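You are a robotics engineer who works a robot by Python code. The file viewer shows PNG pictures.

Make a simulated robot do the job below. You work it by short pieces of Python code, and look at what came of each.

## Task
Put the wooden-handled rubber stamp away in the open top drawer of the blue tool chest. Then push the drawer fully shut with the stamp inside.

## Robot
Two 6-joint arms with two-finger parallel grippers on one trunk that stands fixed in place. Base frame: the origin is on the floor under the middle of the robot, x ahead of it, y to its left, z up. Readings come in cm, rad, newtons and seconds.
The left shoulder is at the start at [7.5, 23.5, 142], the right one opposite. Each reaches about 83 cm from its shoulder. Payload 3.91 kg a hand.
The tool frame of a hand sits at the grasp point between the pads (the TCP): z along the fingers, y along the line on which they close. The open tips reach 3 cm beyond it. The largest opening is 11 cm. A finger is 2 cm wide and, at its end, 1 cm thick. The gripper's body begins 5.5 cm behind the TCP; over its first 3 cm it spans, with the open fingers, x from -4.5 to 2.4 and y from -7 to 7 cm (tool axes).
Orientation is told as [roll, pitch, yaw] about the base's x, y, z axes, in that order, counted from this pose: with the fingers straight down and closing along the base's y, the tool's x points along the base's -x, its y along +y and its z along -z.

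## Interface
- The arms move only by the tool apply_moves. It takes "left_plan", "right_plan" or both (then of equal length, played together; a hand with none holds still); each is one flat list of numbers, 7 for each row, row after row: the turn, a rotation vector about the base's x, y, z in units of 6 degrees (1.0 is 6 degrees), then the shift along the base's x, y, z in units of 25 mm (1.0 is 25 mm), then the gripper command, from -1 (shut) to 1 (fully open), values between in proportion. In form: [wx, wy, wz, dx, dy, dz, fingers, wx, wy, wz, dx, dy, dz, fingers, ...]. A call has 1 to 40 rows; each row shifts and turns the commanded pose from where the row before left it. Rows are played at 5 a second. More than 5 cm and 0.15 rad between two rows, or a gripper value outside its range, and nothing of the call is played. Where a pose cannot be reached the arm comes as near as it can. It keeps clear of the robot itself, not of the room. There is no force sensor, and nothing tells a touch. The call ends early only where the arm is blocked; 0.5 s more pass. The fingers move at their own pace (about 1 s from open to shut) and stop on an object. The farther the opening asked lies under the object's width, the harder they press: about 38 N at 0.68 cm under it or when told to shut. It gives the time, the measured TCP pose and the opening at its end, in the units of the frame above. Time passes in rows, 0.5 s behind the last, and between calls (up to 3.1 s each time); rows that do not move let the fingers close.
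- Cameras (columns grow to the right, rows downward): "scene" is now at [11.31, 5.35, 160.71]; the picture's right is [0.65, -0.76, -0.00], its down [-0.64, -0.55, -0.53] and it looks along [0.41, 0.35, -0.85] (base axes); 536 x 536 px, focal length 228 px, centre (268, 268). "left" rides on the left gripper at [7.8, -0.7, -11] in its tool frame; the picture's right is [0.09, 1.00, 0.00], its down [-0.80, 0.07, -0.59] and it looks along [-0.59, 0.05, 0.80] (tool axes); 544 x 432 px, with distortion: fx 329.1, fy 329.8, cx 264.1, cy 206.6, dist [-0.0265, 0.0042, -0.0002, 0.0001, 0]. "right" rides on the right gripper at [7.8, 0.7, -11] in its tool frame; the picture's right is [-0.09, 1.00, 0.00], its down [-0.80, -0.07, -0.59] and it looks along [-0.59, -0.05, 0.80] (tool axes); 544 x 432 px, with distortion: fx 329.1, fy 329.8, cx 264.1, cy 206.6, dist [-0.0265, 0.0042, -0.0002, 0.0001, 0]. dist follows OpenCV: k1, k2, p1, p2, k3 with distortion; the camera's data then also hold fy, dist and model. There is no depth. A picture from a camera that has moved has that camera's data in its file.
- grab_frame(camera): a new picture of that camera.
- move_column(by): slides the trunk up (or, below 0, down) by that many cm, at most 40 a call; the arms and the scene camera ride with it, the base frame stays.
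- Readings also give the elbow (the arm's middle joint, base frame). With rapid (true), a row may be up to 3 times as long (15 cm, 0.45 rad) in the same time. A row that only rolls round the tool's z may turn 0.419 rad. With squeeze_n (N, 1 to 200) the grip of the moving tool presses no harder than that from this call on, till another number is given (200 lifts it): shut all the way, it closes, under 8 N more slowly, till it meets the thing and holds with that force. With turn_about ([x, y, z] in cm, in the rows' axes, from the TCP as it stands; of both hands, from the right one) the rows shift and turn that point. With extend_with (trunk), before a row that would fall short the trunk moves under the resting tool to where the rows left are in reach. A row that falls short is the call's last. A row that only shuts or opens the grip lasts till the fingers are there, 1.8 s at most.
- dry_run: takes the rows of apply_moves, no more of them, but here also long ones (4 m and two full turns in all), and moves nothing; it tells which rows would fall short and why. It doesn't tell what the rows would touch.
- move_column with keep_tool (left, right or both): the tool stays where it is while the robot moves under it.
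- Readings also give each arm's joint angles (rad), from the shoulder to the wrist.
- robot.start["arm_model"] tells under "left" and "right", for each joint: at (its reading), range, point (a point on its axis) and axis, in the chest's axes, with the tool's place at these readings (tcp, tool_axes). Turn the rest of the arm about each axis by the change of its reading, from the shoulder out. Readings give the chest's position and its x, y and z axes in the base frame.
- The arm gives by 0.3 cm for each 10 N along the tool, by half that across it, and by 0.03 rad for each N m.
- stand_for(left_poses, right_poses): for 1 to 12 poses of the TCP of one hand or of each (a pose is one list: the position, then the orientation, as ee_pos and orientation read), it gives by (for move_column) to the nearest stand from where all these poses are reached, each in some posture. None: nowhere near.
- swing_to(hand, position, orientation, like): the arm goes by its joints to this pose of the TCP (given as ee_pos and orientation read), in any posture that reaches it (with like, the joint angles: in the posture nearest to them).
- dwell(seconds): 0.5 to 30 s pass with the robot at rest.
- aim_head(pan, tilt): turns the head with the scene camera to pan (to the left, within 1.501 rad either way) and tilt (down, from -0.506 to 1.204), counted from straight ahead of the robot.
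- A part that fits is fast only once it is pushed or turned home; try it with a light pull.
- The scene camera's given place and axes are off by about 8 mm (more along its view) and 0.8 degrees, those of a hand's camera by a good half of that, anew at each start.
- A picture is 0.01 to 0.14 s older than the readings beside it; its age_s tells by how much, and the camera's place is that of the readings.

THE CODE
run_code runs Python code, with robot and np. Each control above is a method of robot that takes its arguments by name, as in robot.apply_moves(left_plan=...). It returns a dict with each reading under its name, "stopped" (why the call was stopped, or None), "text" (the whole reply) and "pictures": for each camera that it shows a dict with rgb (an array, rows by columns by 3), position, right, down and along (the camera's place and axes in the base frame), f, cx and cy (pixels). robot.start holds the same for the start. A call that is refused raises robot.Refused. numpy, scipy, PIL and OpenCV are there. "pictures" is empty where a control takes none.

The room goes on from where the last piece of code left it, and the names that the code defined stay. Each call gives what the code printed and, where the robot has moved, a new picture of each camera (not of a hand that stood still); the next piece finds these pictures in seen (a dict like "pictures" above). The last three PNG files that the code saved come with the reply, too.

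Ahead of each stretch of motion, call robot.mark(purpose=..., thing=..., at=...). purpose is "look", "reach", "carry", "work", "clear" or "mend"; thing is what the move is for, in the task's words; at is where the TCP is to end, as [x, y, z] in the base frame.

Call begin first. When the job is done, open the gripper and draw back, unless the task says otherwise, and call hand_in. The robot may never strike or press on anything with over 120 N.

Request:
begin()

```text
The code runs in /workdir/runs/start0.
t: 0.0
left_ee_pos: [31.37, 43.79, 115.66]
left_orientation: [-0.002, 0.002, 0.001]
left_grip_width: 10.98
left_joint angles: [-0.288, 1.567, 0.0, 2.253, 1.395, -1.351, 0.63]
left_elbow: [6.67, 58.54, 141.67]
right_ee_pos: [61.44, 9.42, 125.29]
right_orientation: [0.0, 0.0, -0.002]
right_grip_width: 11.03
right_joint angles: [1.325, -0.326, 0.0, 0.806, 0.089, -2.03, 0.6]
right_elbow: [38.64, -6.09, 133.43]
trunk travel left (down, up): [-91.4, 2.6]
chest position: [0.47, 0.44, 141.9]
chest axes: [[1.0, 0.0, -0.0037], [0.0, 1.0, -0.0029], [0.0037, 0.0029, 1.0]]
head pan, tilt: [0.707, 1.004]
at 0 s; pictures: scene, right, left
```

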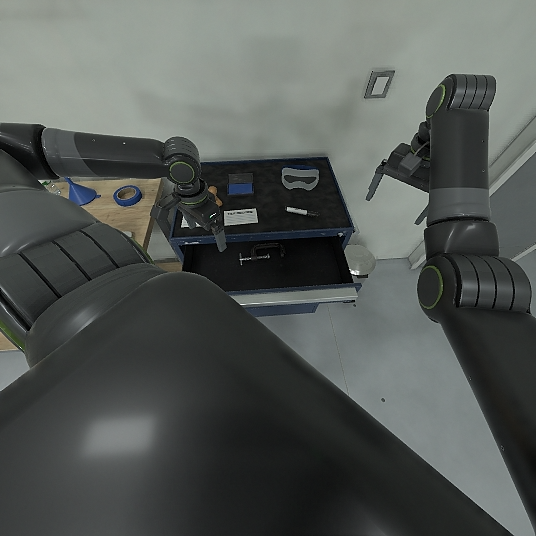

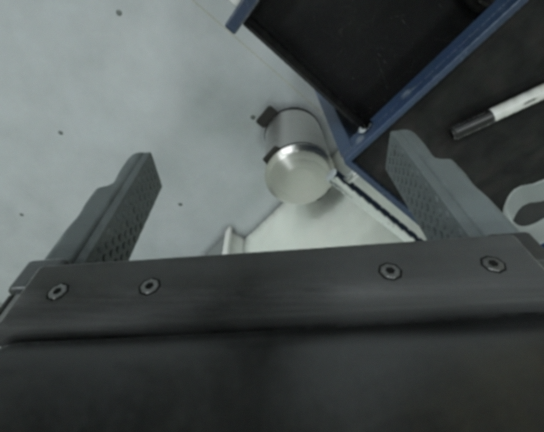

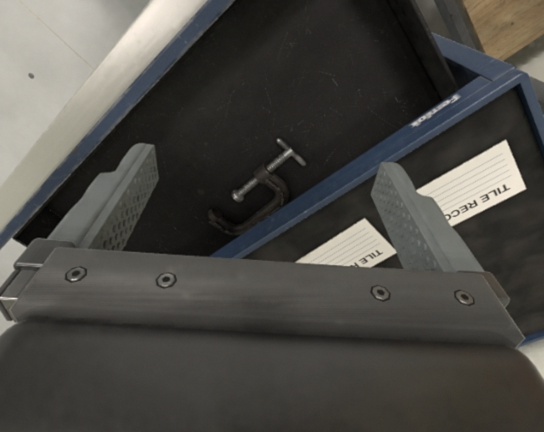

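```python
from PIL import Image
import cv2
S=robot.start
print(S.keys())
for k,v in S.items():
    if k not in('pictures','text'): print(k,v)
for k,p in S['pictures'].items():
    print(k,{a:b for a,b in p.items() if a!='rgb'})
def crop(p,box,scale,name,gamma=1.0):
    im=p['rgb'] if isinstance(p,dict) else p
    x0,y0,x1,y1=box
    c=im[y0:y1,x0:x1]
    c=(255*(c/255.)**gamma).astype(np.uint8)
    c=cv2.resize(c,None,fx=scale,fy=scale,interpolation=cv2.INTER_CUBIC)
    Image.fromarray(c).save(name)
crop(S['pictures']['scene'],(140,130,390,330),4.5,'a.png',0.7)
crop(S['pictures']['left'],(0,0,544,432),2,'b.png',0.7)
crop(S['pictures']['right'],(0,0,544,432),2,'c.png',0.7)
```

```text
dict_keys(['stopped', 'text', 't', 'left_ee_pos', 'left_orientation', 'left_grip_width', 'left_joint angles', 'left_elbow', 'right_ee_pos', 'right_orientation', 'right_grip_width', 'right_joint angles', 'right_elbow', 'trunk travel left (down, up)', 'chest position', 'chest axes', 'head pan, tilt', 'pictures', 'arm_model'])
stopped None
t 0.0
left_ee_pos [31.37, 43.79, 115.66]
left_orientation [-0.002, 0.002, 0.001]
left_grip_width 10.98
left_joint angles [-0.288, 1.567, 0.0, 2.253, 1.395, -1.351, 0.63]
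left_elbow [6.67, 58.54, 141.67]
right_ee_pos [61.44, 9.42, 125.29]
right_orientation [0.0, 0.0, -0.002]
right_grip_width 11.03
right_joint angles [1.325, -0.326, 0.0, 0.806, 0.089, -2.03, 0.6]
right_elbow [38.64, -6.09, 133.43]
trunk travel left (down, up) [-91.4, 2.6]
chest position [0.47, 0.44, 141.9]
chest axes [[1.0, 0.0, -0.0037], [0.0, 1.0, -0.0029], [0.0037, 0.0029, 1.0]]
head pan, tilt [0.707, 1.004]
arm_model {'left': {'at': [-0.28868, 1.56678, 0.0, 2.25339, 1.39417, -1.35054, 0.62954], 'range': [[-1.15192, 2.96706], [-0.40143, 2.56563], [0.0, 0.0], [0.03491, 2.51327], [-2.86234, 2.86234], [-2.00713, 2.00713], [-3.00197, 3.00197]], 'point': [[7.48, 16.09, 0.09], [6.99, 23.07, 0.18], [6.23, 33.54, 0.27], [6.4, 58.12, -0.06], [14.83, 54.43, -2.4], [30.4, 43.12, -6.67], [30.43, 43.14, -12.17]], 'axis': [[0.0009, -0.9682, -0.2502], [0.9596, 0.0712, -0.2721], [0.0, 0.0, 0.0], [-0.272, -0.0111, -0.9622], [-0.7898, 0.5739, 0.2166], [-0.589, -0.8081, -0.0067], [-0.0055, -0.0043, 1.0]], 'slides': [False, False, False, False, False, False, False], 'tcp': [30.51, 43.2, -25.67], 'tool_axes': [[-1.0, 0.0004, -0.0055], [0.0003, 1.0, 0.0043], [0.0055, 0.0043, -1.0]]}, 'right': {'at': [1.32418, -0.3269, 0.0, 0.80582, 0.08831, -2.03034, 0.60039], 'range': [[-1.15192, 2.96706], [-0.40143, 2.56563], [0.0, 0.0], [0.03491, 2.51327], [-2.86234, 2.86234], [-2.00713, 2.00713], [-3.00197, 3.00197]], 'point': [[7.48, -16.91, 0.0], [9.15, -23.59, 1.25], [17.7, -18.57, -2.2], [38.13, -6.36, -8.37], [45.81, -1.34, -5.96], [60.35, 8.58, 2.93], [60.39, 8.61, -2.57]], 'axis': [[-0.0009, -0.9696, 0.2446], [-0.2406, -0.2372, -0.9412], [0.0, 0.0, 0.0], [0.5286, -0.8453, 0.0779], [0.7374, 0.5027, 0.4512], [0.5636, -0.826, -0.0009], [0.0066, 0.0056, -1.0]], 'slides': [False, False, False, False, False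, False, False], 'tcp': [60.48, 8.68, -16.06], 'tool_axes': [[-1.0, 0.0016, -0.0066], [0.0016, 1.0, 0.0056], [0.0066, 0.0056, -1.0]]}}
scene {'position': array([ 11.31,   5.35, 160.71]), 'right': array([ 6.495e-01, -7.603e-01, -2.000e-04]), 'down': array([-0.6429, -0.5491, -0.534 ]), 'along': array([ 0.4059,  0.347 , -0.8455]), 'f': 227.6, 'cx': 268.0, 'cy': 268.0, 'age_s': 0.036}
right {'position': array([ 53.57,  10.14, 136.21]), 'right': array([ 0.0903,  0.9959, -0.0015]), 'down': array([ 0.8019, -0.0718,  0.5931]), 'along': array([ 0.5906, -0.0547, -0.8051]), 'f': 329.1, 'cx': 264.1, 'cy': 206.6, 'fy': 329.8, 'dist': array([-0.0265,  0.0042, -0.0002,  0.0001,  0.    ]), 'model': 'radial', 'age_s': 0.043}
left {'position': array([ 23.54,  43.37, 126.68]), 'right': array([-8.660e-02,  9.963e-01, -6.000e-04]), 'down': array([0.8025, 0.0701, 0.5924]), 'along': array([ 0.5903,  0.0508, -0.8056]), 'f': 329.1, 'cx': 264.1, 'cy': 206.6, 'fy': 329.8, 'dist': array([-0.0265,  0.0042, -0.0002,  0.0001,  0.    ]), 'model': 'radial', 'age_s': 0.057}
at 0 s; pictures: a.png, b.png, c.png
```

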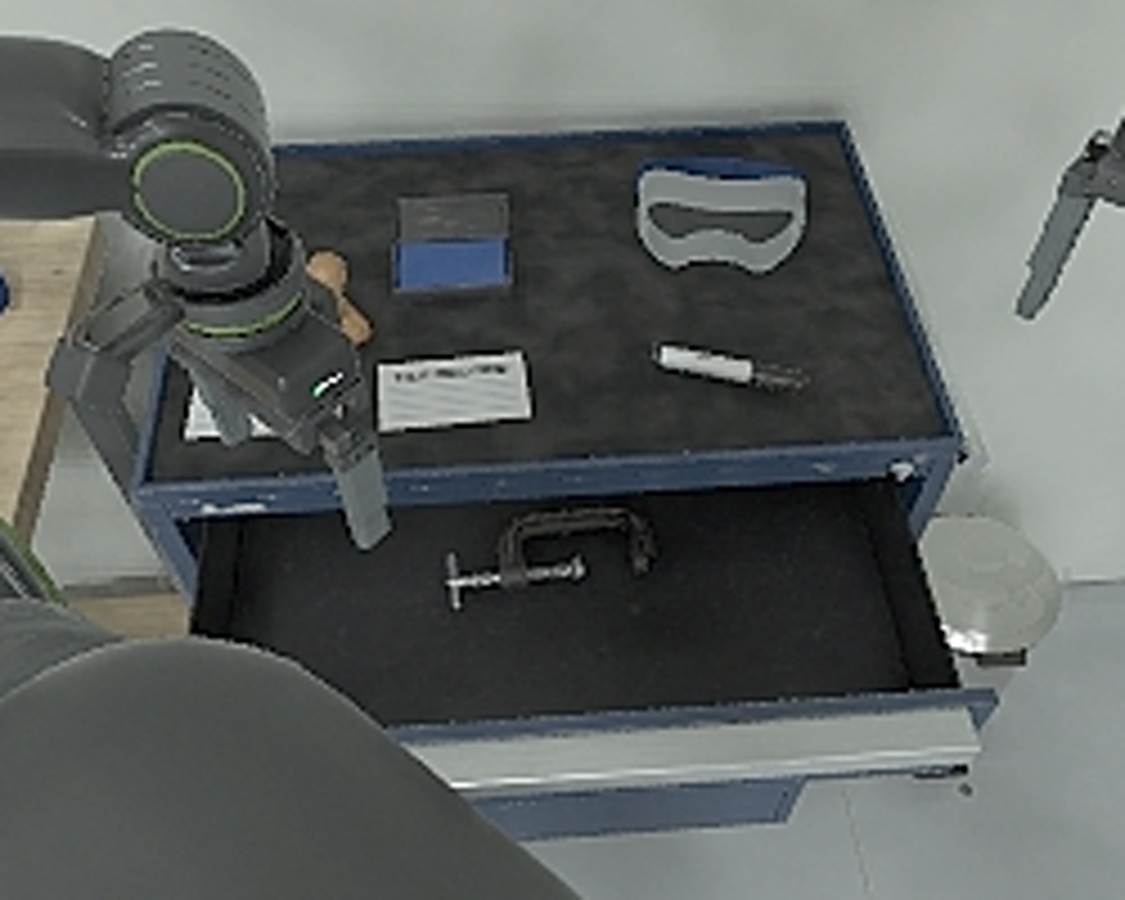

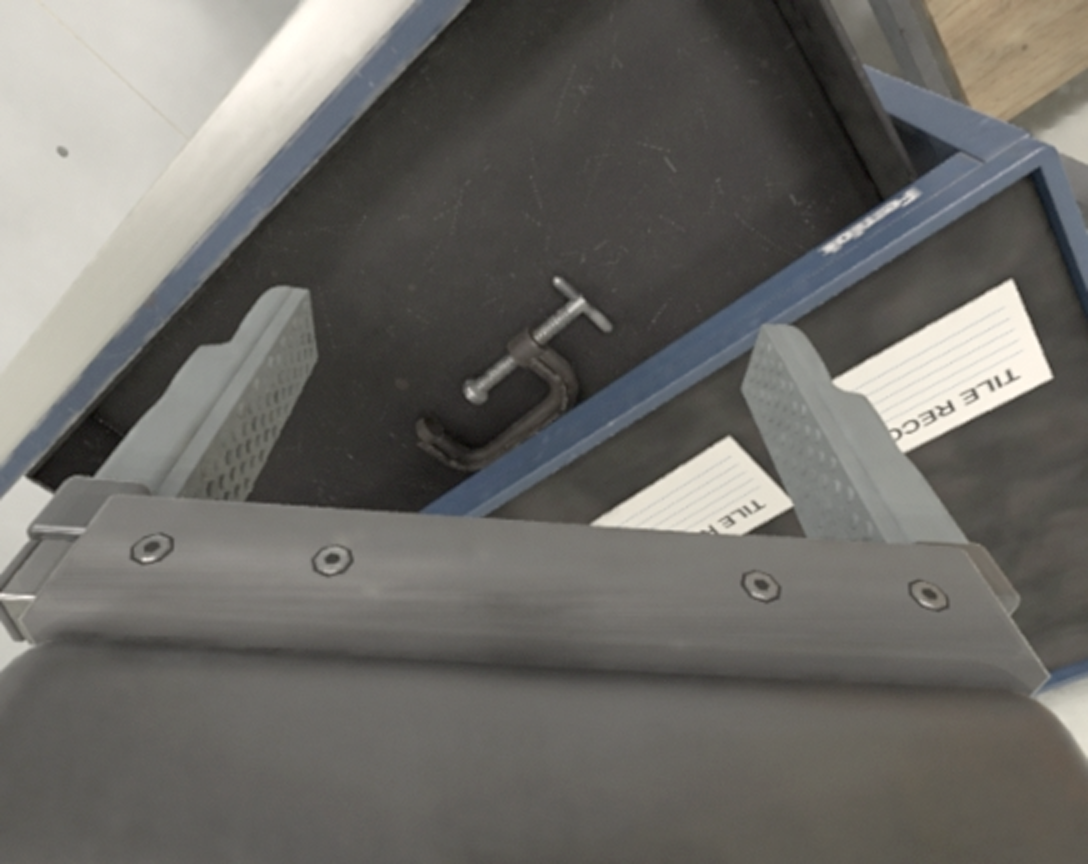

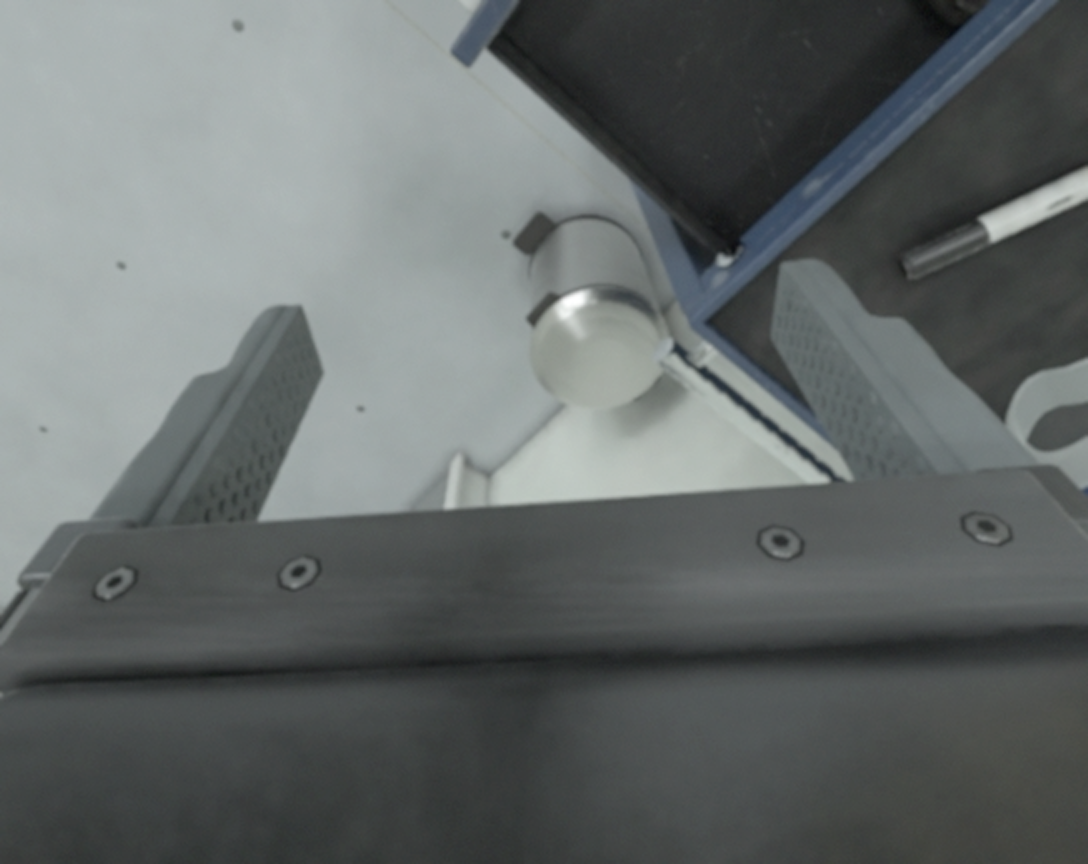

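```python
def ray(p,u,v):
    if 'dist' in p and p['dist'] is not None:
        K=np.array([[p['f'],0,p['cx']],[0,p.get('fy',p['f']),p['cy']],[0,0,1]])
        x,y=cv2.undistortPoints(np.array([[[u,v]]],float),K,np.array(p['dist'],float))[0,0]
    else:
        x=(u-p['cx'])/p['f'];y=(v-p['cy'])/p['f']
    d=np.array(p['along'])+x*np.array(p['right'])+y*np.array(p['down'])
    return np.array(p['position'],float),d/np.linalg.norm(d)
def tri(*obs):
    A=np.zeros((3,3));b=np.zeros(3);R=[]
    for p,u,v in obs:
        o,d=ray(p,u,v);M=np.eye(3)-np.outer(d,d);A+=M;b+=M@o;R.append((o,M))
    X=np.linalg.solve(A,b)
    return X.round(2),[round(float(np.linalg.norm(M@(X-o))),2) for o,M in R]
def onz(p,u,v,z):
    o,d=ray(p,u,v);return (o+d*(z-o[2])/d[2]).round(2)
def proj(p,X):
    X=np.array(X,float)-p['position']
    c=np.array([X@p['right'],X@p['down'],X@p['along']])
    x,y=c[:2]/c[2]
    if 'dist' in p:
        k=p['dist'];r2=x*x+y*y;s=1+k[0]*r2+k[1]*r2*r2;x*=s;y*=s
    return np.array([p['cx']+p['f']*x,p['cy']+p.get('fy',p['f'])*y])
sc,L0,R0=[S['pictures'][k] for k in('scene','left','right')]
s=lambda x,y:(sc,140+x/4.5-.5,130+y/4.5-.5)
l=lambda x,y:(L0,x/2-.5,y/2-.5)
r=lambda x,y:(R0,x/2-.5,y/2-.5)
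print('FL',tri(s(135,487),l(1052,148)))
print('FR',tri(s(962,437),r(693,322)))
print('card2 near-left',tri(s(378,432),l(730,436)))
print('card2 far-left',tri(s(377,364),l(793,505)))
print('card1 near-left',tri(s(184,438),l(1012,279)))
print('clamp T end',tri(s(457,607),l(558,281)),tri(s(452,555),l(610,330)))
print('clamp ball',tri(s(580,568),l(474,392)))
print('pen end',tri(s(808,380),r(905,265)))
print('pen mid',tri(s(752,373),r(985,228)))
print('drawer front R corner',tri(s(996,692),r(470,65)))
print('drawer inner R corner',tri(s(958,688),r(490,45)))
print('lock',tri(s(903,470),r(722,260)))
crop(sc,(180,165,260,240),12,'a.png',0.7)
```

```text
FL (array([28.8 , 67.02, 96.85]), [0.18, 0.18])
FR (array([74.63, 18.72, 98.85]), [0.02, 0.02])
card2 near-left (array([45.71, 56.8 , 96.82]), [0.22, 0.22])
card2 far-left (array([50.81, 62.26, 97.07]), [0.01, 0.01])
card1 near-left (array([34.04, 66.51, 98.87]), [0.24, 0.24])
clamp T end (array([43.43, 47.15, 82.43]), [0.37, 0.37]) (array([47.15, 51.52, 82.56]), [0.25, 0.25])
clamp ball (array([53.89, 41.44, 82.41]), [0.21, 0.21])
pen end (array([71.98, 31.67, 98.68]), [0.16, 0.16])
pen mid (array([70.14, 36.1 , 98.18]), [0.04, 0.04])
drawer front R corner (array([59.63,  5.68, 92.74]), [0.33, 0.33])
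drawer inner R corner (array([58.67,  7.5 , 92.07]), [0.23, 0.23])
lock (array([72.56, 21.52, 94.44]), [0.11, 0.11])
at 0 s; pictures: a.png
```

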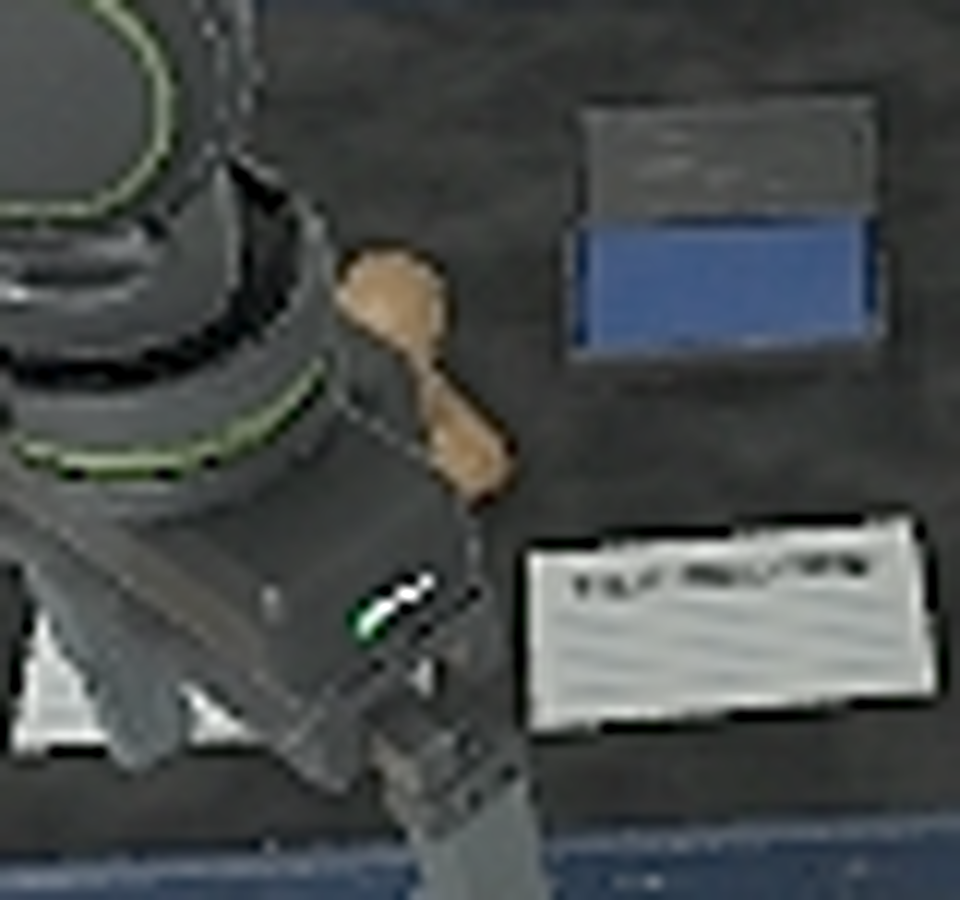

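```python
s2=lambda x,y:(sc,180+x/12-.5,165+y/12-.5)
for z in (97.5,99,100): print('base',z,onz(*s2(475,470),z))
for z in (103,104,105,106,107,108): print('knob',z,onz(*s2(393,295),z))
for nm,pt in dict(FL=(135,487),FR=(962,437),BR=(848,123),BL=(275,148),pad1=(392,293),pad2=(513,288),pad3=(398,240),pad4=(510,238)).items():
    print(nm,onz(*s(*pt),98))
for nm,pt in dict(dFR=(996,692),dFRi=(958,688),dFm=(400,730),hR1=(968,708),hR2=(980,750),hL=(460,790),dL=(190,635),dLb=(207,520)).items():
    print(nm,onz(*s(*pt),92.5))
for nm,pt in dict(a=(30,475),b=(470,0),c=(415,0),d=(0,465),e=(305,0),f=(0,368),g=(915,175),h=(835,0)).items():
    print(nm,onz(*l(*pt),92.5))
for nm,pt in dict(a=(1052,148),b=(480,515),c=(1035,170),d=(1088,300)).items():
    print(nm,onz(*l(*pt),98))
```

```text
base 97.5 [52.09 65.93 97.5 ]
base 99 [51.12 64.49 99.  ]
base 100 [ 50.47  63.53 100.  ]
knob 103 [ 52.36  68.6  103.  ]
knob 104 [ 51.65  67.5  104.  ]
knob 105 [ 50.94  66.4  105.  ]
knob 106 [ 50.23  65.31 106.  ]
knob 107 [ 49.52  64.21 107.  ]
knob 108 [ 48.81  63.12 108.  ]
FL [28.34 66.01 98.  ]
FR [75.5  18.92 98.  ]
BR [106.86  49.85  98.  ]
BL [65.02 92.11 98.  ]
pad1 [57.42 67.04 98.  ]
pad2 [65.07 59.13 98.  ]
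pad3 [63.   72.01 98.  ]
pad4 [70.11 64.13 98.  ]
dFR [59.88  5.35 92.5 ]
dFRi [58.32  7.71 92.5 ]
dFm [28.41 37.3  92.5 ]
hR1 [57.3   6.29 92.5 ]
hR2 [54.79  3.91 92.5 ]
hL [27.86 30.62 92.5 ]
dL [23.51 55.73 92.5 ]
dLb [31.58 63.77 92.5 ]
a [56.92 11.02 92.5 ]
b [26.12 40.93 92.5 ]
c [26.33 38.5  92.5 ]
d [56.16  9.22 92.5 ]
e [26.72 33.61 92.5 ]
f [47.91 12.37 92.5 ]
g [31.71 63.94 92.5 ]
h [24.64 57.11 92.5 ]
a [28.74 66.   98.  ]
b [52.4  42.85 98.  ]
c [29.68 65.76 98.  ]
d [35.32 71.71 98.  ]
at 0 s; pictures: none, as the robot has not moved
```

```python
from scipy.spatial.transform import Rotation as Rot, Slerp
R0m=np.diag([-1.,1,-1])
def Rof(o): return Rot.from_euler('xyz',o)
O=np.array([28.5,66.3,0]);U=np.array([.7071,-.7071,0]);W=np.array([.7071,.7071,0]);Z=np.array([0,0,1.])
def ch(u,w,z): return O+u*U+w*W+z*Z
def toch(X): X=np.array(X)-O; return np.array([X@U,X@W,X[2]]).round(2)
def rows(p0,o0,way):
    # way: list of (pos, ori, grip, n); straight, eased segments
    out=[];p=np.array(p0,float);R=Rof(o0)
    for pos,ori,g,n in way:
        pos=np.array(pos,float);R1=Rof(ori);rv=(R1*R.inv()).as_rotvec()
        t=np.linspace(0,1,n+1);e=0.5*t+0.5*(3*t*t-2*t**3)
        for i in range(n):
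            d=e[i+1]-e[i]
            out+=list(rv*d/np.radians(6))+list((pos-p)*d/2.5)+[g]
        p=pos;R=R1
    return [float(x) for x in out]
y=np.pi/4
for nm,P in dict(grasp=[[50.5,65.5,104,0,0,y]],pre=[[50.5,65.5,115,0,0,y]],place=[list(ch(20,-10,88))+[0,0,y]],push=[list(ch(33,-30,89))+[0,-.6,y],list(ch(33,-7,89))+[0,-.6,y]]).items():
    print(nm,robot.stand_for(left_poses=[[float(a) for a in q] for q in P])['text'])
pl=rows(S['left_ee_pos'],S['left_orientation'],[([50.5,65.5,115],[0,0,y],1,10),([50.5,65.5,103],[0,0,y],1,5)])
print(robot.dry_run(left_plan=pl)['text'])
```

```text
grasp by: -20.0
pre by: 0.0
place by: 0.0
push by: None
every row is in reach
at 0 s; pictures: scene
```

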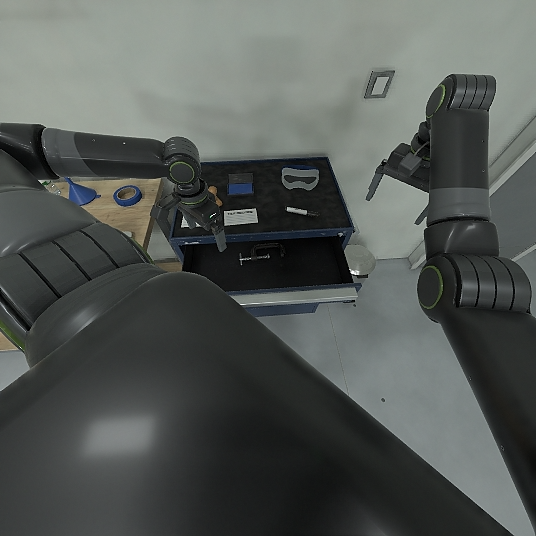

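```python
F=lambda a:[float(x) for x in a]
for u in (15,22,28,33):
  for pit in (0,-.3,-.6):
    pl=rows(S['left_ee_pos'],S['left_orientation'],[(ch(20,-10,89),[0,0,y],1,5),(ch(20,-10,102),[0,0,y],1,2),(ch(u,-29,99),[0,pit,y],-1,4),(ch(u,-29,90),[0,pit,y],-1,2),(ch(u,-6,90),[0,pit,y],-1,5)])
    print(u,pit,robot.dry_run(left_plan=pl)['text'][:400],'|',robot.stand_for(left_poses=[F(list(ch(u,-29,90))+[0,pit,y]),F(list(ch(u,-6,90))+[0,pit,y])])['text'])
```

```text
15 0 every row is in reach | by: 0.0
15 -0.3 every row is in reach | by: 0.0
15 -0.6 every row is in reach | by: 0.0
22 0 every row is in reach | by: 0.0
22 -0.3 every row is in reach | by: 0.0
22 -0.6 left hand would fall short: row 11, 12, 13 (row 11: the arm would meet the robot's body; short by 1.6 cm and 0.052 rad; another posture of the arm reaches the last pose; with extend_with the robot looks for a place from which the rows are in reach) | by: None
28 0 every row is in reach | by: 0.0
28 -0.3 left hand would fall short: row 11, 12, 13 (row 11: the arm would meet the robot's body; short by 0.8 cm and 0.017 rad; another posture of the arm reaches the last pose; with extend_with the robot looks for a place from which the rows are in reach) | by: 0.0
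28 -0.6 left hand would fall short: row 11, 12, 13, 14 (row 11: the arm would meet the robot's body; short by 3.8 cm and 0.105 rad; another posture of the arm reaches the last pose; with extend_with the robot looks for a place from which the rows are in reach) | by: None
33 0 left hand would fall short: row 10, 11 (row 10: joint 5 at its end (1 is at the shoulder); short by 3.2 cm and 0.0 rad; another posture of the arm reaches the last pose; with extend_with the robot looks for a place from which the rows are in reach) | by: 0.0
33 -0.3 left hand would fall short: row 11, 12, 13 (row 11: the arm would meet the robot's body; short by 2.8 cm and 0.035 rad; another posture of the arm reaches the last pose; with extend_with the robot looks for a place from which the rows are in reach) | by: None
33 -0.6 left hand would fall short: row 10, 11, 12, 13, 14, 15 (row 10: the arm would meet the robot's body; short by 1.1 cm and 0.017 rad; another posture of the arm reaches the last pose; with extend_with the robot looks for a place from which the rows are in reach) | by: None
at 0 s; pictures: scene
```

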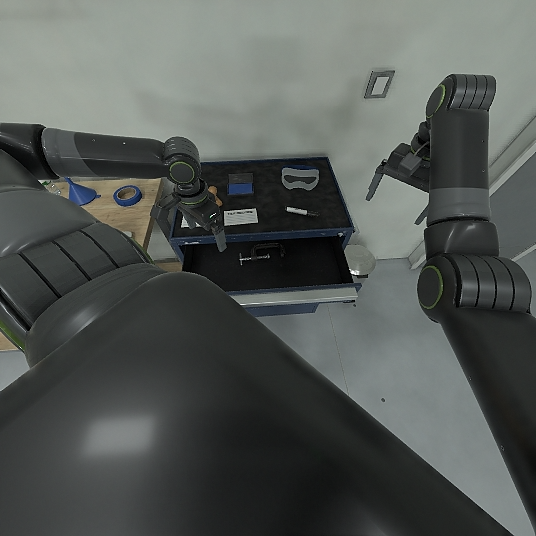

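```python
def show(r):
    for k in('stopped','t','left_ee_pos','left_orientation','left_grip_width','left_joint angles','left_elbow','chest position'): print(k,r.get(k))
robot.mark(purpose='reach',thing='wooden-handled rubber stamp',at=[46,60.5,115])
pl=rows(S['left_ee_pos'],S['left_orientation'],[([46,60.5,115],[0,0,y],0.5,9)])
r1=robot.apply_moves(left_plan=pl);show(r1)
```

```text
stopped None
t 3.0
left_ee_pos [46.05, 60.76, 115.25]
left_orientation [0.001, 0.004, 0.786]
left_grip_width 8.3
left_joint angles [0.323, 1.147, 0.0, 1.347, 1.101, -1.787, 0.658]
left_elbow [17.59, 55.09, 129.37]
chest position [0.62, 0.52, 141.79]
at 3 s; pictures: scene, left
```

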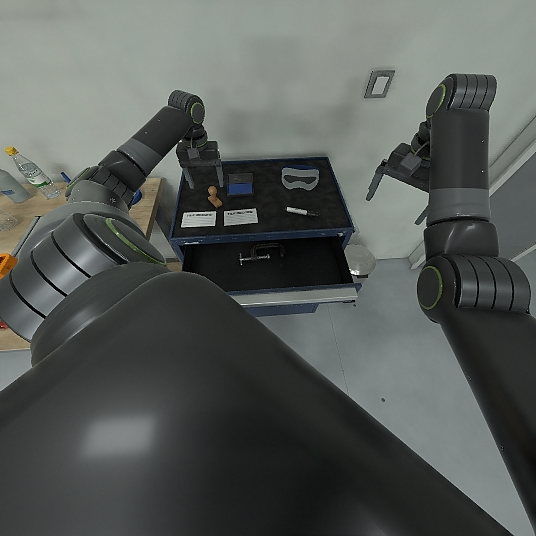

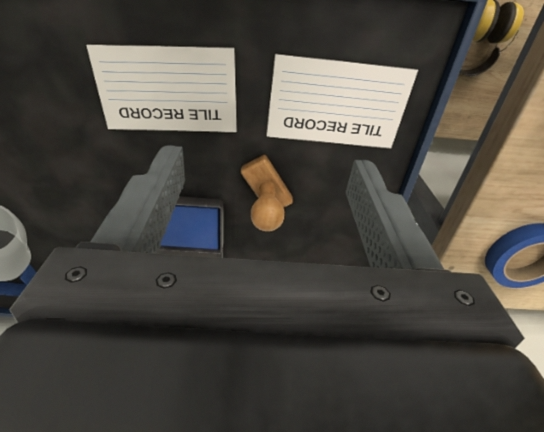

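```python
L1=seen['left'];sc1=seen['scene']
print({a:b for a,b in L1.items() if a!='rgb'});print({a:b for a,b in sc1.items() if a!='rgb'})
crop(L1,(220,140,320,245),9,'a.png',0.7)
crop(sc1,(190,175,240,225),18,'b.png',0.7)
```

```text
{'position': array([ 40.84,  54.66, 126.13]), 'right': array([-0.7662,  0.6426,  0.0025]), 'down': array([0.5193, 0.6169, 0.5914]), 'along': array([ 0.3785,  0.4544, -0.8064]), 'f': 329.1, 'cx': 264.1, 'cy': 206.6, 'fy': 329.8, 'dist': array([-0.0265,  0.0042, -0.0002,  0.0001,  0.    ]), 'model': 'radial', 'age_s': 0.054}
{'position': array([ 11.41,   5.39, 160.7 ]), 'right': array([ 6.495e-01, -7.603e-01, -4.000e-04]), 'down': array([-0.6432, -0.5492, -0.5335]), 'along': array([ 0.4054,  0.3468, -0.8458]), 'f': 227.6, 'cx': 268.0, 'cy': 268.0, 'age_s': 0.033}
at 3 s; pictures: a.png, b.png
```

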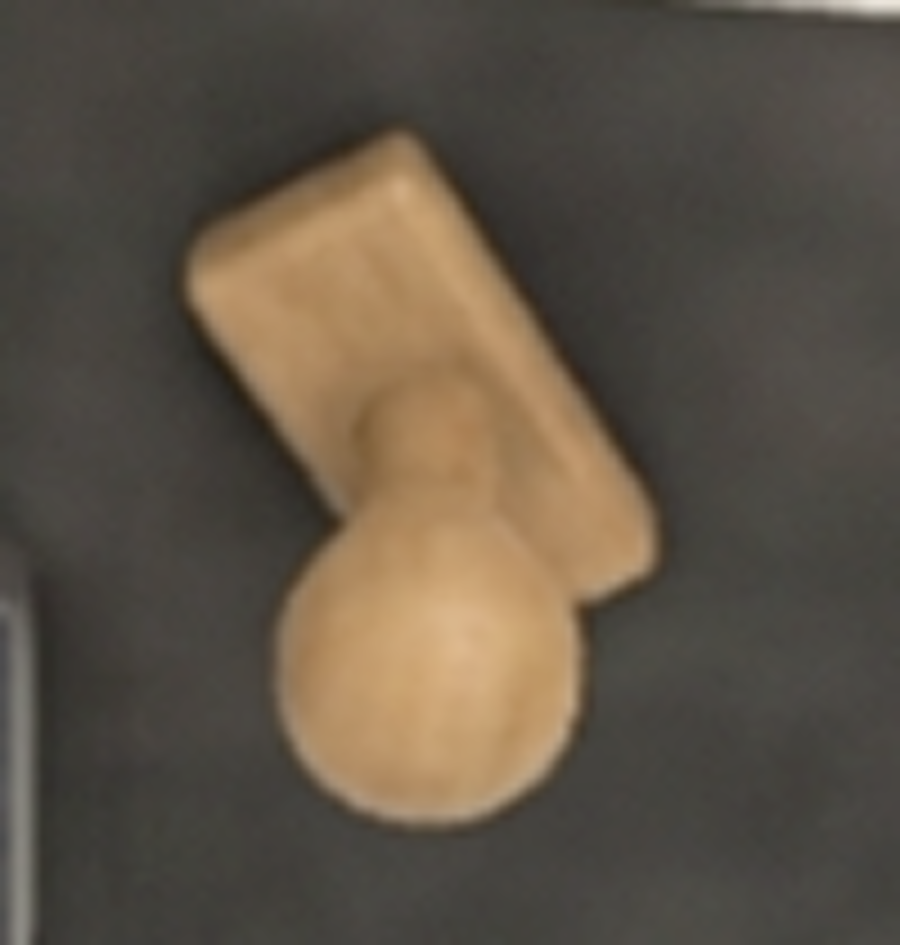

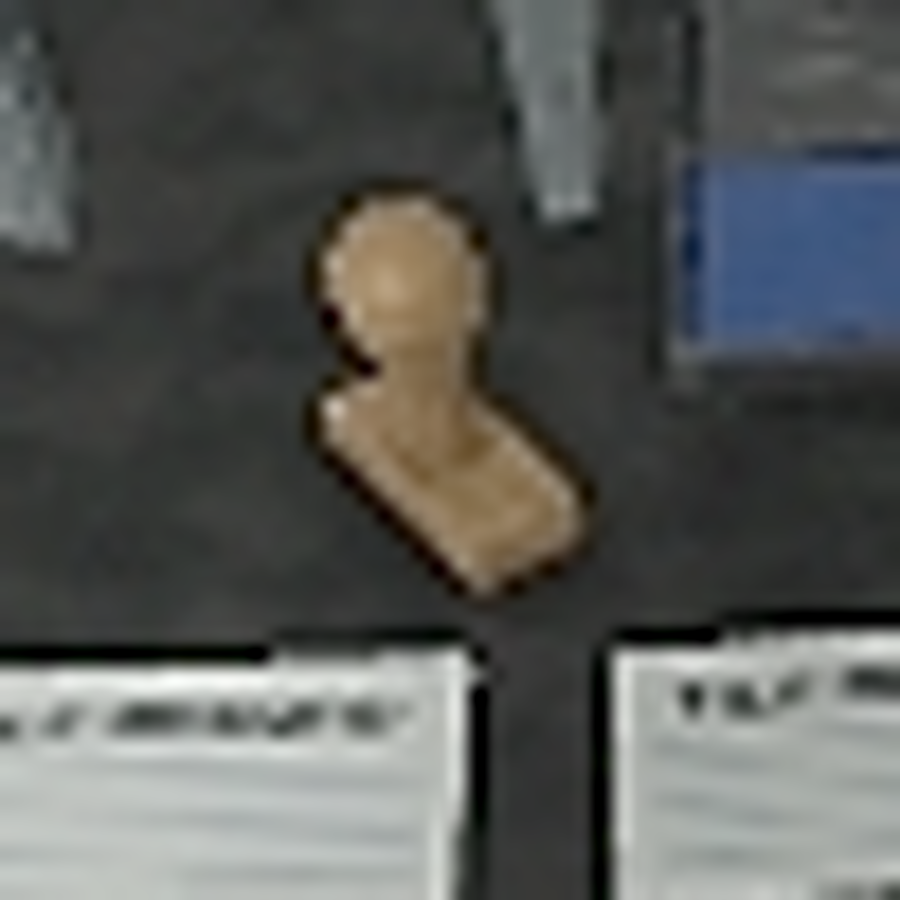

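```python
a=lambda x,y:(L1,220+x/9-.5,140+y/9-.5)
b=lambda x,y:(sc1,190+x/18-.5,175+y/18-.5)
K,e=tri(a(430,670),b(403,275));print('knob',K,e,'dia',305/9/329.1*np.linalg.norm(K-L1['position']))
print('card2 NL',tri(l(730,436),(L1,234.5,47.5)),tri(l(730,436),(L1,234.5,47.5),s(378,432)))
print('card2 FL',tri(l(793,505),(L1,236.5,131.5)),tri(b(612,640),(L1,236.5,131.5)))
print('card1 NL',tri(l(1012,279),(L1,418,69.5)))
print('card1 FL',tri(l(1053,377),(L1,391.5,148)))
print('card1 FR',tri(b(470,650),(L1,267,136)))
for z in (97.5,98,98.5,99,99.5,100):
    print(z,'neck',onz(*a(428,440),z),'corners',onz(*a(400,185),z),onz(*a(190,285),z),onz(*a(645,570),z), 'bottom',onz(*a(405,125),z))
for z in (102,103,104,105,106): print(z,onz(*a(430,670),z))
```

```text
knob [ 52.14  68.6  102.8 ] [0.04, 0.04] dia 3.0308485223172457
card2 NL (array([46.21, 57.21, 96.43]), [0.09, 0.09]) (array([46.16, 57.25, 96.17]), [0.24, 0.08, 0.28])
card2 FL (array([51.07, 62.64, 96.69]), [0.17, 0.17]) (array([51.15, 62.74, 96.65]), [0.15, 0.15])
card1 NL (array([35.2 , 68.66, 96.49]), [0.03, 0.03])
card1 FL (array([40.46, 73.82, 96.71]), [0.03, 0.03])
card1 FR (array([49.16, 65.08, 96.42]), [0.04, 0.04])
97.5 neck [52.54 69.2  97.5 ] corners [50.67 66.47 97.5 ] [53.26 65.92 97.5 ] [51.74 72.28 97.5 ] bottom [50.16 65.95 97.5 ]
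98 neck [52.34 68.95 98.  ] corners [50.5  66.26 98.  ] [53.04 65.72 98.  ] [51.55 71.97 98.  ] bottom [50.   65.75 98.  ]
98.5 neck [52.13 68.69 98.5 ] corners [50.33 66.05 98.5 ] [52.82 65.53 98.5 ] [51.36 71.66 98.5 ] bottom [49.84 65.55 98.5 ]
99 neck [51.93 68.44 99.  ] corners [50.15 65.85 99.  ] [52.61 65.33 99.  ] [51.17 71.35 99.  ] bottom [49.68 65.36 99.  ]
99.5 neck [51.72 68.18 99.5 ] corners [49.98 65.64 99.5 ] [52.39 65.13 99.5 ] [50.98 71.05 99.5 ] bottom [49.51 65.16 99.5 ]
100 neck [ 51.52  67.93 100.  ] corners [ 49.81  65.44 100.  ] [ 52.17  64.94 100.  ] [ 50.79  70.74 100.  ] bottom [ 49.35  64.96 100.  ]
102 [ 52.48  69.09 102.  ]
103 [ 52.    68.49 103.  ]
104 [ 51.52  67.89 104.  ]
105 [ 51.03  67.3  105.  ]
106 [ 50.55  66.7  106.  ]
at 3 s; pictures: none, as the robot has not moved
```

```python
for yy in (y,np.radians(65),np.radians(80)):
    pl=rows(r1['left_ee_pos'],r1['left_orientation'],[([52.1,68.6,110],[0,0,yy],0.2,5),([52.1,68.6,103.3],[0,0,yy],0.2,4)])
    print(np.degrees(yy),robot.dry_run(left_plan=pl)['text'])
print(robot.stand_for(left_poses=[F([52.1,68.6,103.3,0,0,1.39]),F(list(ch(18,-10,88))+[0,0,y]),F(list(ch(22,-29,90))+[0,-.3,y]),F(list(ch(22,-6,90))+[0,-.3,y])])['text'])
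```

```text
45.0 left hand would fall short: row 8, 9 (row 8: the arm is stretched; short by 0.8 cm and 0.0 rad; the last pose is in reach with the trunk moved by -5.0 cm; with extend_with the robot looks for a place from which the rows are in reach)
65.0 left hand would fall short: row 8, 9 (row 8: the arm is stretched; short by 0.9 cm and 0.0 rad; the last pose is in reach with the trunk moved by -5.0 cm; with extend_with the robot looks for a place from which the rows are in reach)
80.0 left hand would fall short: row 8, 9 (row 8: the arm is stretched; short by 1.0 cm and 0.0 rad; the last pose is in reach with the trunk moved by -5.0 cm; with extend_with the robot looks for a place from which the rows are in reach)
by: None
at 3 s; pictures: scene
```

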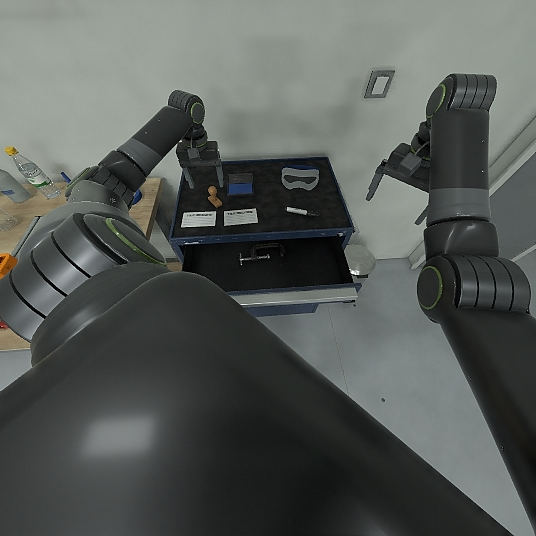

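```python
for pit in (-.15,-.22,-.3):
  for yd in (65,80):
    yy=np.radians(yd)
    pl=rows(r1['left_ee_pos'],r1['left_orientation'],[([51.9,67.4,110],[0,pit,yy],0.2,3),([52.1,68.6,102.3],[0,pit,yy],0.2,3),([52.1,68.6,108],[0,pit,yy],0.2,2),(ch(18,-10,107),[0,pit,y],0,5),(ch(18,-10,87),[0,pit,y],0,4),(ch(18,-11,98),[0,pit,y],0,2),(ch(22,-29,98),[0,-.3,y],0,4),(ch(22,-29,89),[0,-.3,y],0,3),(ch(22,-5,89),[0,-.3,y],0,4)])
    print(pit,yd,robot.dry_run(left_plan=pl)['text'], robot.stand_for(left_poses=[F([52.1,68.6,103.3,0,pit,yy])])['text'])
```

```text
-0.15 65 every row is in reach by: -20.0
-0.15 80 every row is in reach by: -20.0
-0.22 65 every row is in reach by: -20.0
-0.22 80 every row is in reach by: -20.0
-0.3 65 every row is in reach by: -20.0
-0.3 80 every row is in reach by: -20.0
at 3 s; pictures: scene
```

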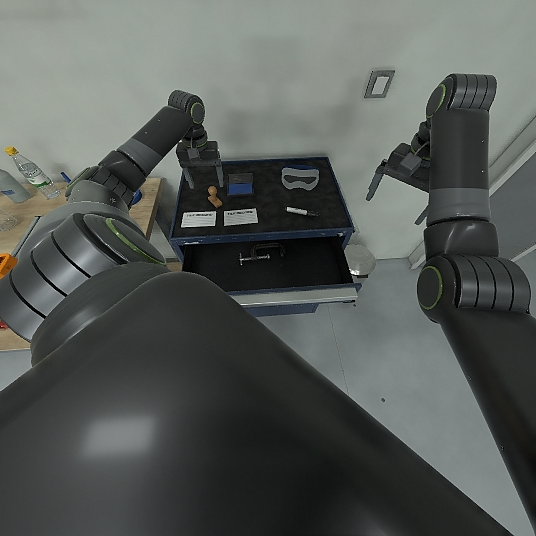

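```python
og=[0,-.22,np.radians(78)]
zt=Rof(og).apply([0,0,-1])
G=np.array([52.15,68.65,103.2])
pre=G-6*zt
robot.mark(purpose='reach',thing='wooden-handled rubber stamp',at=F(G))
pl=rows(r1['left_ee_pos'],r1['left_orientation'],[(pre,og,0.2,7)])
r2=robot.apply_moves(left_plan=pl);show(r2);print(pre)
```

```text
stopped None
t 4.9
left_ee_pos [51.7, 67.43, 108.91]
left_orientation [0.002, -0.22, 1.354]
left_grip_width 6.6
left_joint angles [0.518, 0.955, 0.0, 0.944, 0.648, -1.552, 0.972]
left_elbow [23.72, 51.05, 125.98]
chest position [0.82, 0.49, 141.87]
[ 51.87776506  67.36923531 109.0553847 ]
at 5 s; pictures: scene, left
```

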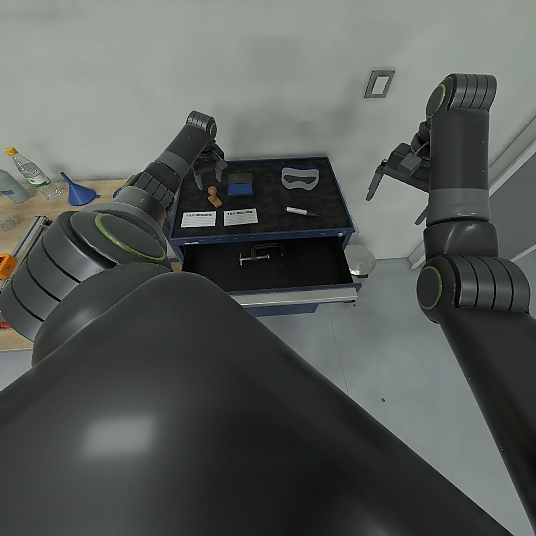

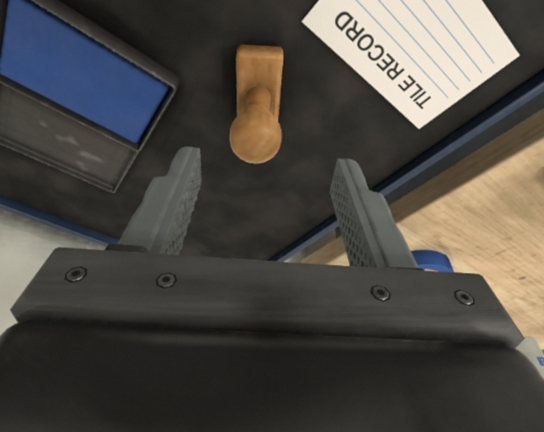

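```python
L2=seen['left']
crop(L2,(205,30,305,175),7,'a.png',0.7)
def circ(p,box):
    x0,y0,x1,y1=box
    im=p['rgb'].astype(float);m=(im[...,0]-im[...,2])
    from skimage import measure
def fitc(p,c,r0,angs):
    from scipy.ndimage import map_coordinates
    im=p['rgb'].astype(float)[...,0];P=[]
    for t in np.radians(angs):
        rr=np.linspace(r0-5,r0+5,101);v=map_coordinates(im,[c[1]+rr*np.sin(t),c[0]+rr*np.cos(t)],order=1)
        g=np.gradient(v);g=np.convolve(g,np.ones(11),'same');k=np.argmin(g);P.append([c[0]+rr[k]*np.cos(t),c[1]+rr[k]*np.sin(t)])
    P=np.array(P);A=np.c_[2*P,np.ones(len(P))];s_=np.linalg.lstsq(A,(P**2).sum(1),rcond=None)[0]
    return s_[:2],np.sqrt(s_[2]+s_[0]**2+s_[1]**2)
c1,ra1=fitc(L1,(267.3,214),17,np.arange(-10,200,5));c2,ra2=fitc(L2,(255.5,137),26,np.arange(-10,200,5))
print(c1,ra1,c2,ra2)
K,e=tri((L1,*c1),(L2,*c2));print(K,e,2*ra1/329*np.linalg.norm(K-L1['position']),2*ra2/329*np.linalg.norm(K-L2['position']))
print(tri((L1,*c1),(L2,*c2),b(403,275)))
print('card1 FL',tri((L1,391.5,148),(L2,419,128)),'FR',tri((L1,267,136),(L2,302,22)),'NL',tri((L1,418,69.5),(L2,520,55)))
def totool(r,X): return (R0m@Rof(r['left_orientation']).inv().apply(np.array(X)-r['left_ee_pos'])).round(2)
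def fromtool(r,X): return Rof(r['left_orientation']).apply(R0m@np.array(X,float))+r['left_ee_pos']
print('knob in tool',totool(r2,K))
for yy in(-3.3,3.3):
    for xx in (-.7,.7): print(proj(L2,fromtool(r2,[xx,yy,3])))
```

```text
[267.04859431 214.21046766] 16.833912381864444 [255.13601384 137.02424528] 26.19074423045525
[ 52.46  69.03 102.15] [0.02, 0.02] 3.098132680628688 3.148736645327951
(array([ 52.37,  68.86, 102.47]), [0.07, 0.06, 0.06])
card1 FL (array([40.43, 74.06, 96.29]), [0.06, 0.06]) FR (array([49.19, 65.19, 96.22]), [0.02, 0.02]) NL (array([35.16, 68.74, 96.4 ]), [0.0, 0.0])
knob in tool [-0.21 -0.41  6.97]
[194.559994   174.86864074]
[193.5601483  149.24769753]
[325.98557237 184.92750516]
[331.79708508 160.39688911]
at 5 s; pictures: a.png
```

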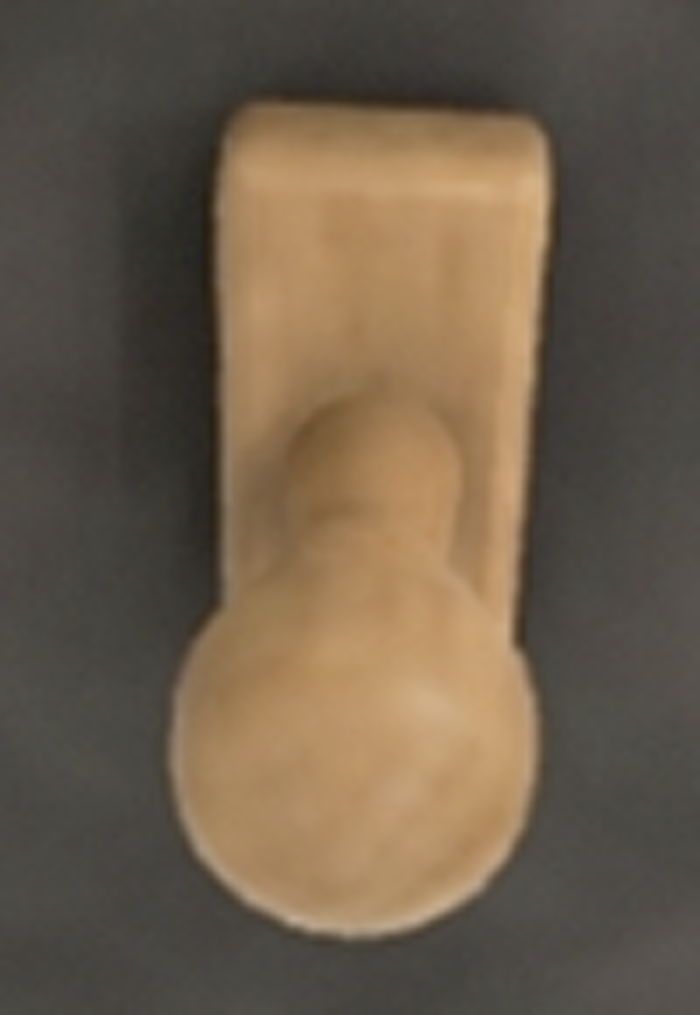

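```python
G=fromtool(r2,[-0.2,-0.62,6.3]);print(G)
pl=rows(r2['left_ee_pos'],r2['left_orientation'],[(G,og,0.0,5)])
print(robot.dry_run(left_plan=pl)['text'])
robot.mark(purpose='reach',thing='wooden-handled rubber stamp',at=F(G))
pl+= [0,0,0,0,0,0,-1]
r3=robot.apply_moves(left_plan=pl,squeeze_n=25);show(r3)
```

```text
[ 52.63095398  68.83288314 102.80429418]
every row is in reach
stopped None
t 8.7
left_ee_pos [52.52, 68.49, 102.95]
left_orientation [0.003, -0.22, 1.361]
left_grip_width 3.01
left_joint angles [0.6, 0.869, 0.0, 0.653, 0.562, -1.351, 0.867]
left_elbow [26.71, 48.77, 125.48]
chest position [0.81, 0.49, 141.87]
at 9 s; pictures: scene, left
```

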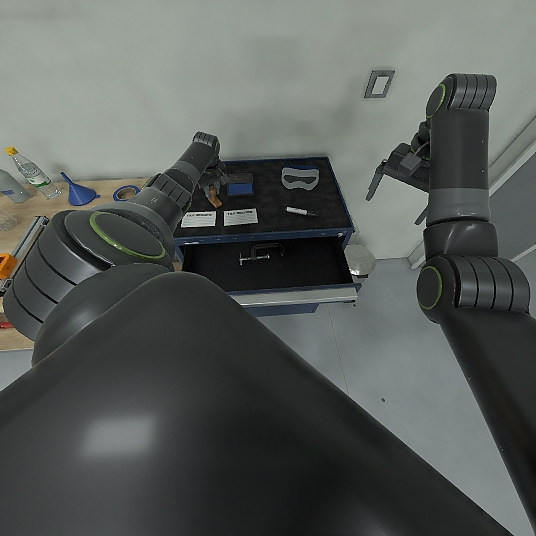

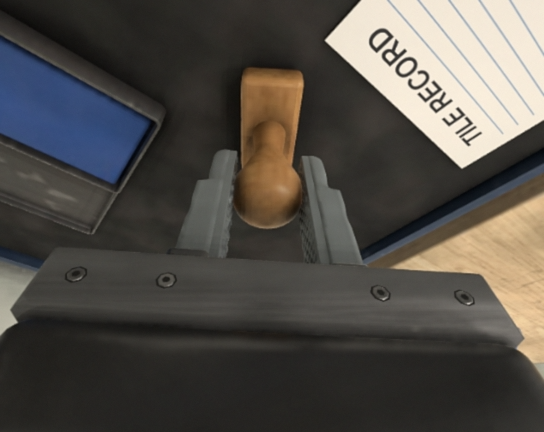

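```python
L3=seen['left']
c3,ra3=fitc(L3,(268,194),33,np.arange(30,150,5));print(c3,ra3)
K3,e=tri((L1,*c1),(L2,*c2),(L3,*c3));print(K3,e,totool(r3,K3))
def spline_rows(p0,o0,way,n,g):
    # flowing path through waypoints (pos, ori), eased at both ends
    from scipy.interpolate import PchipInterpolator
    P=np.array([list(p0)+list(o0)]+[list(p)+list(o) for p,o in way],float)
    d=np.r_[0,np.cumsum(np.linalg.norm(np.diff(P[:,:3],axis=0),axis=1))];d/=d[-1]
    f=PchipInterpolator(d,P);t=np.linspace(0,1,n+1);e=0.35*t+0.65*(3*t*t-2*t**3);Q=f(e)
    gs=np.interp(e[1:],d,g) if np.ndim(g) else [g]*n
    out=[]
    for i in range(n):
        rv=(Rof(Q[i+1,3:])*Rof(Q[i,3:]).inv()).as_rotvec()
        out+=list(rv/np.radians(6))+list((Q[i+1,:3]-Q[i,:3])/2.5)+[gs[i]]
    return F(out),Q
op=[0,-.22,y]
p3=np.array(r3['left_ee_pos'])
T=ch(17,-9.5,104)
pl,Q=spline_rows(p3,r3['left_orientation'],[(p3+[-.1,-.1,3],og),(ch(15.6,13,108.5),[0,-.22,1.25]),(ch(16.5,-3,108),[0,-.22,.87]),(T,op)],16,-1)
print(np.array([toch(q[:3]) for q in Q]))
d=robot.dry_run(left_plan=pl)['text'];print(d)
if d.startswith('every'):
    robot.mark(purpose='carry',thing='wooden-handled rubber stamp',at=F(ch(17,-9.5,88)))
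    r4=robot.apply_moves(left_plan=pl);show(r4)
```

```text
[266.69147537 193.64692936] 35.159610457581316
[ 52.52  69.16 101.89] [0.05, 0.07, 0.08] [-0.41  0.14  1.18]
[[ 15.44  18.53 102.95]
 [ 15.44  18.52 104.06]
 [ 15.44  18.44 105.46]
 [ 15.44  18.01 106.64]
 [ 15.5   16.13 107.78]
 [ 15.58  13.47 108.48]
 [ 15.68  11.04 108.49]
 [ 15.81   8.4  108.46]
 [ 15.96   5.62 108.4 ]
 [ 16.12   2.84 108.31]
 [ 16.29   0.19 108.19]
 [ 16.45  -2.22 108.05]
 [ 16.59  -4.32 107.7 ]
 [ 16.73  -6.12 106.75]
 [ 16.84  -7.59 105.63]
 [ 16.93  -8.73 104.66]
 [ 17.    -9.5  104.  ]]
every row is in reach
stopped None
t 12.9
left_ee_pos [33.83, 47.53, 103.92]
left_orientation [-0.004, -0.22, 0.792]
left_grip_width 3.01
left_joint angles [-0.274, 0.99, 0.0, 2.066, 0.745, -1.489, 1.14]
left_elbow [2.66, 52.54, 123.1]
chest position [0.59, 0.41, 141.89]
at 13 s; pictures: scene, left
```

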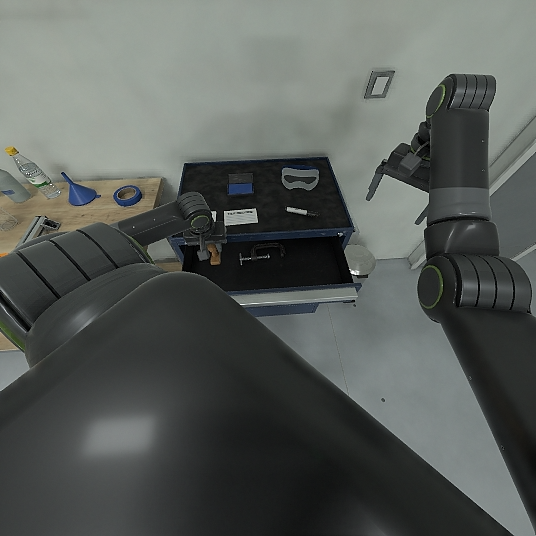

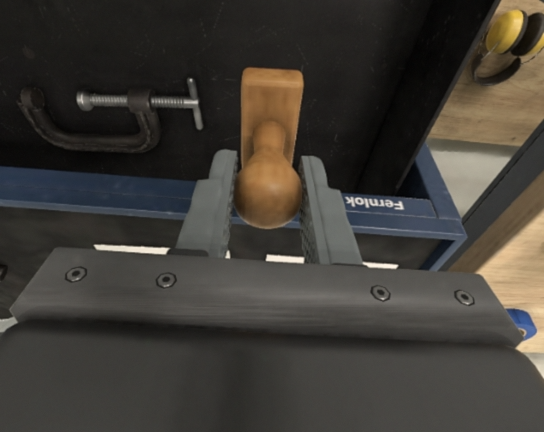

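```python
L4=seen['left']
crop(L4,(0,0,544,280),2.5,'a.png',0.5)
crop(L0,(150,0,544,280),3,'b.png',0.5)
```

```text
at 13 s; pictures: a.png, b.png
```

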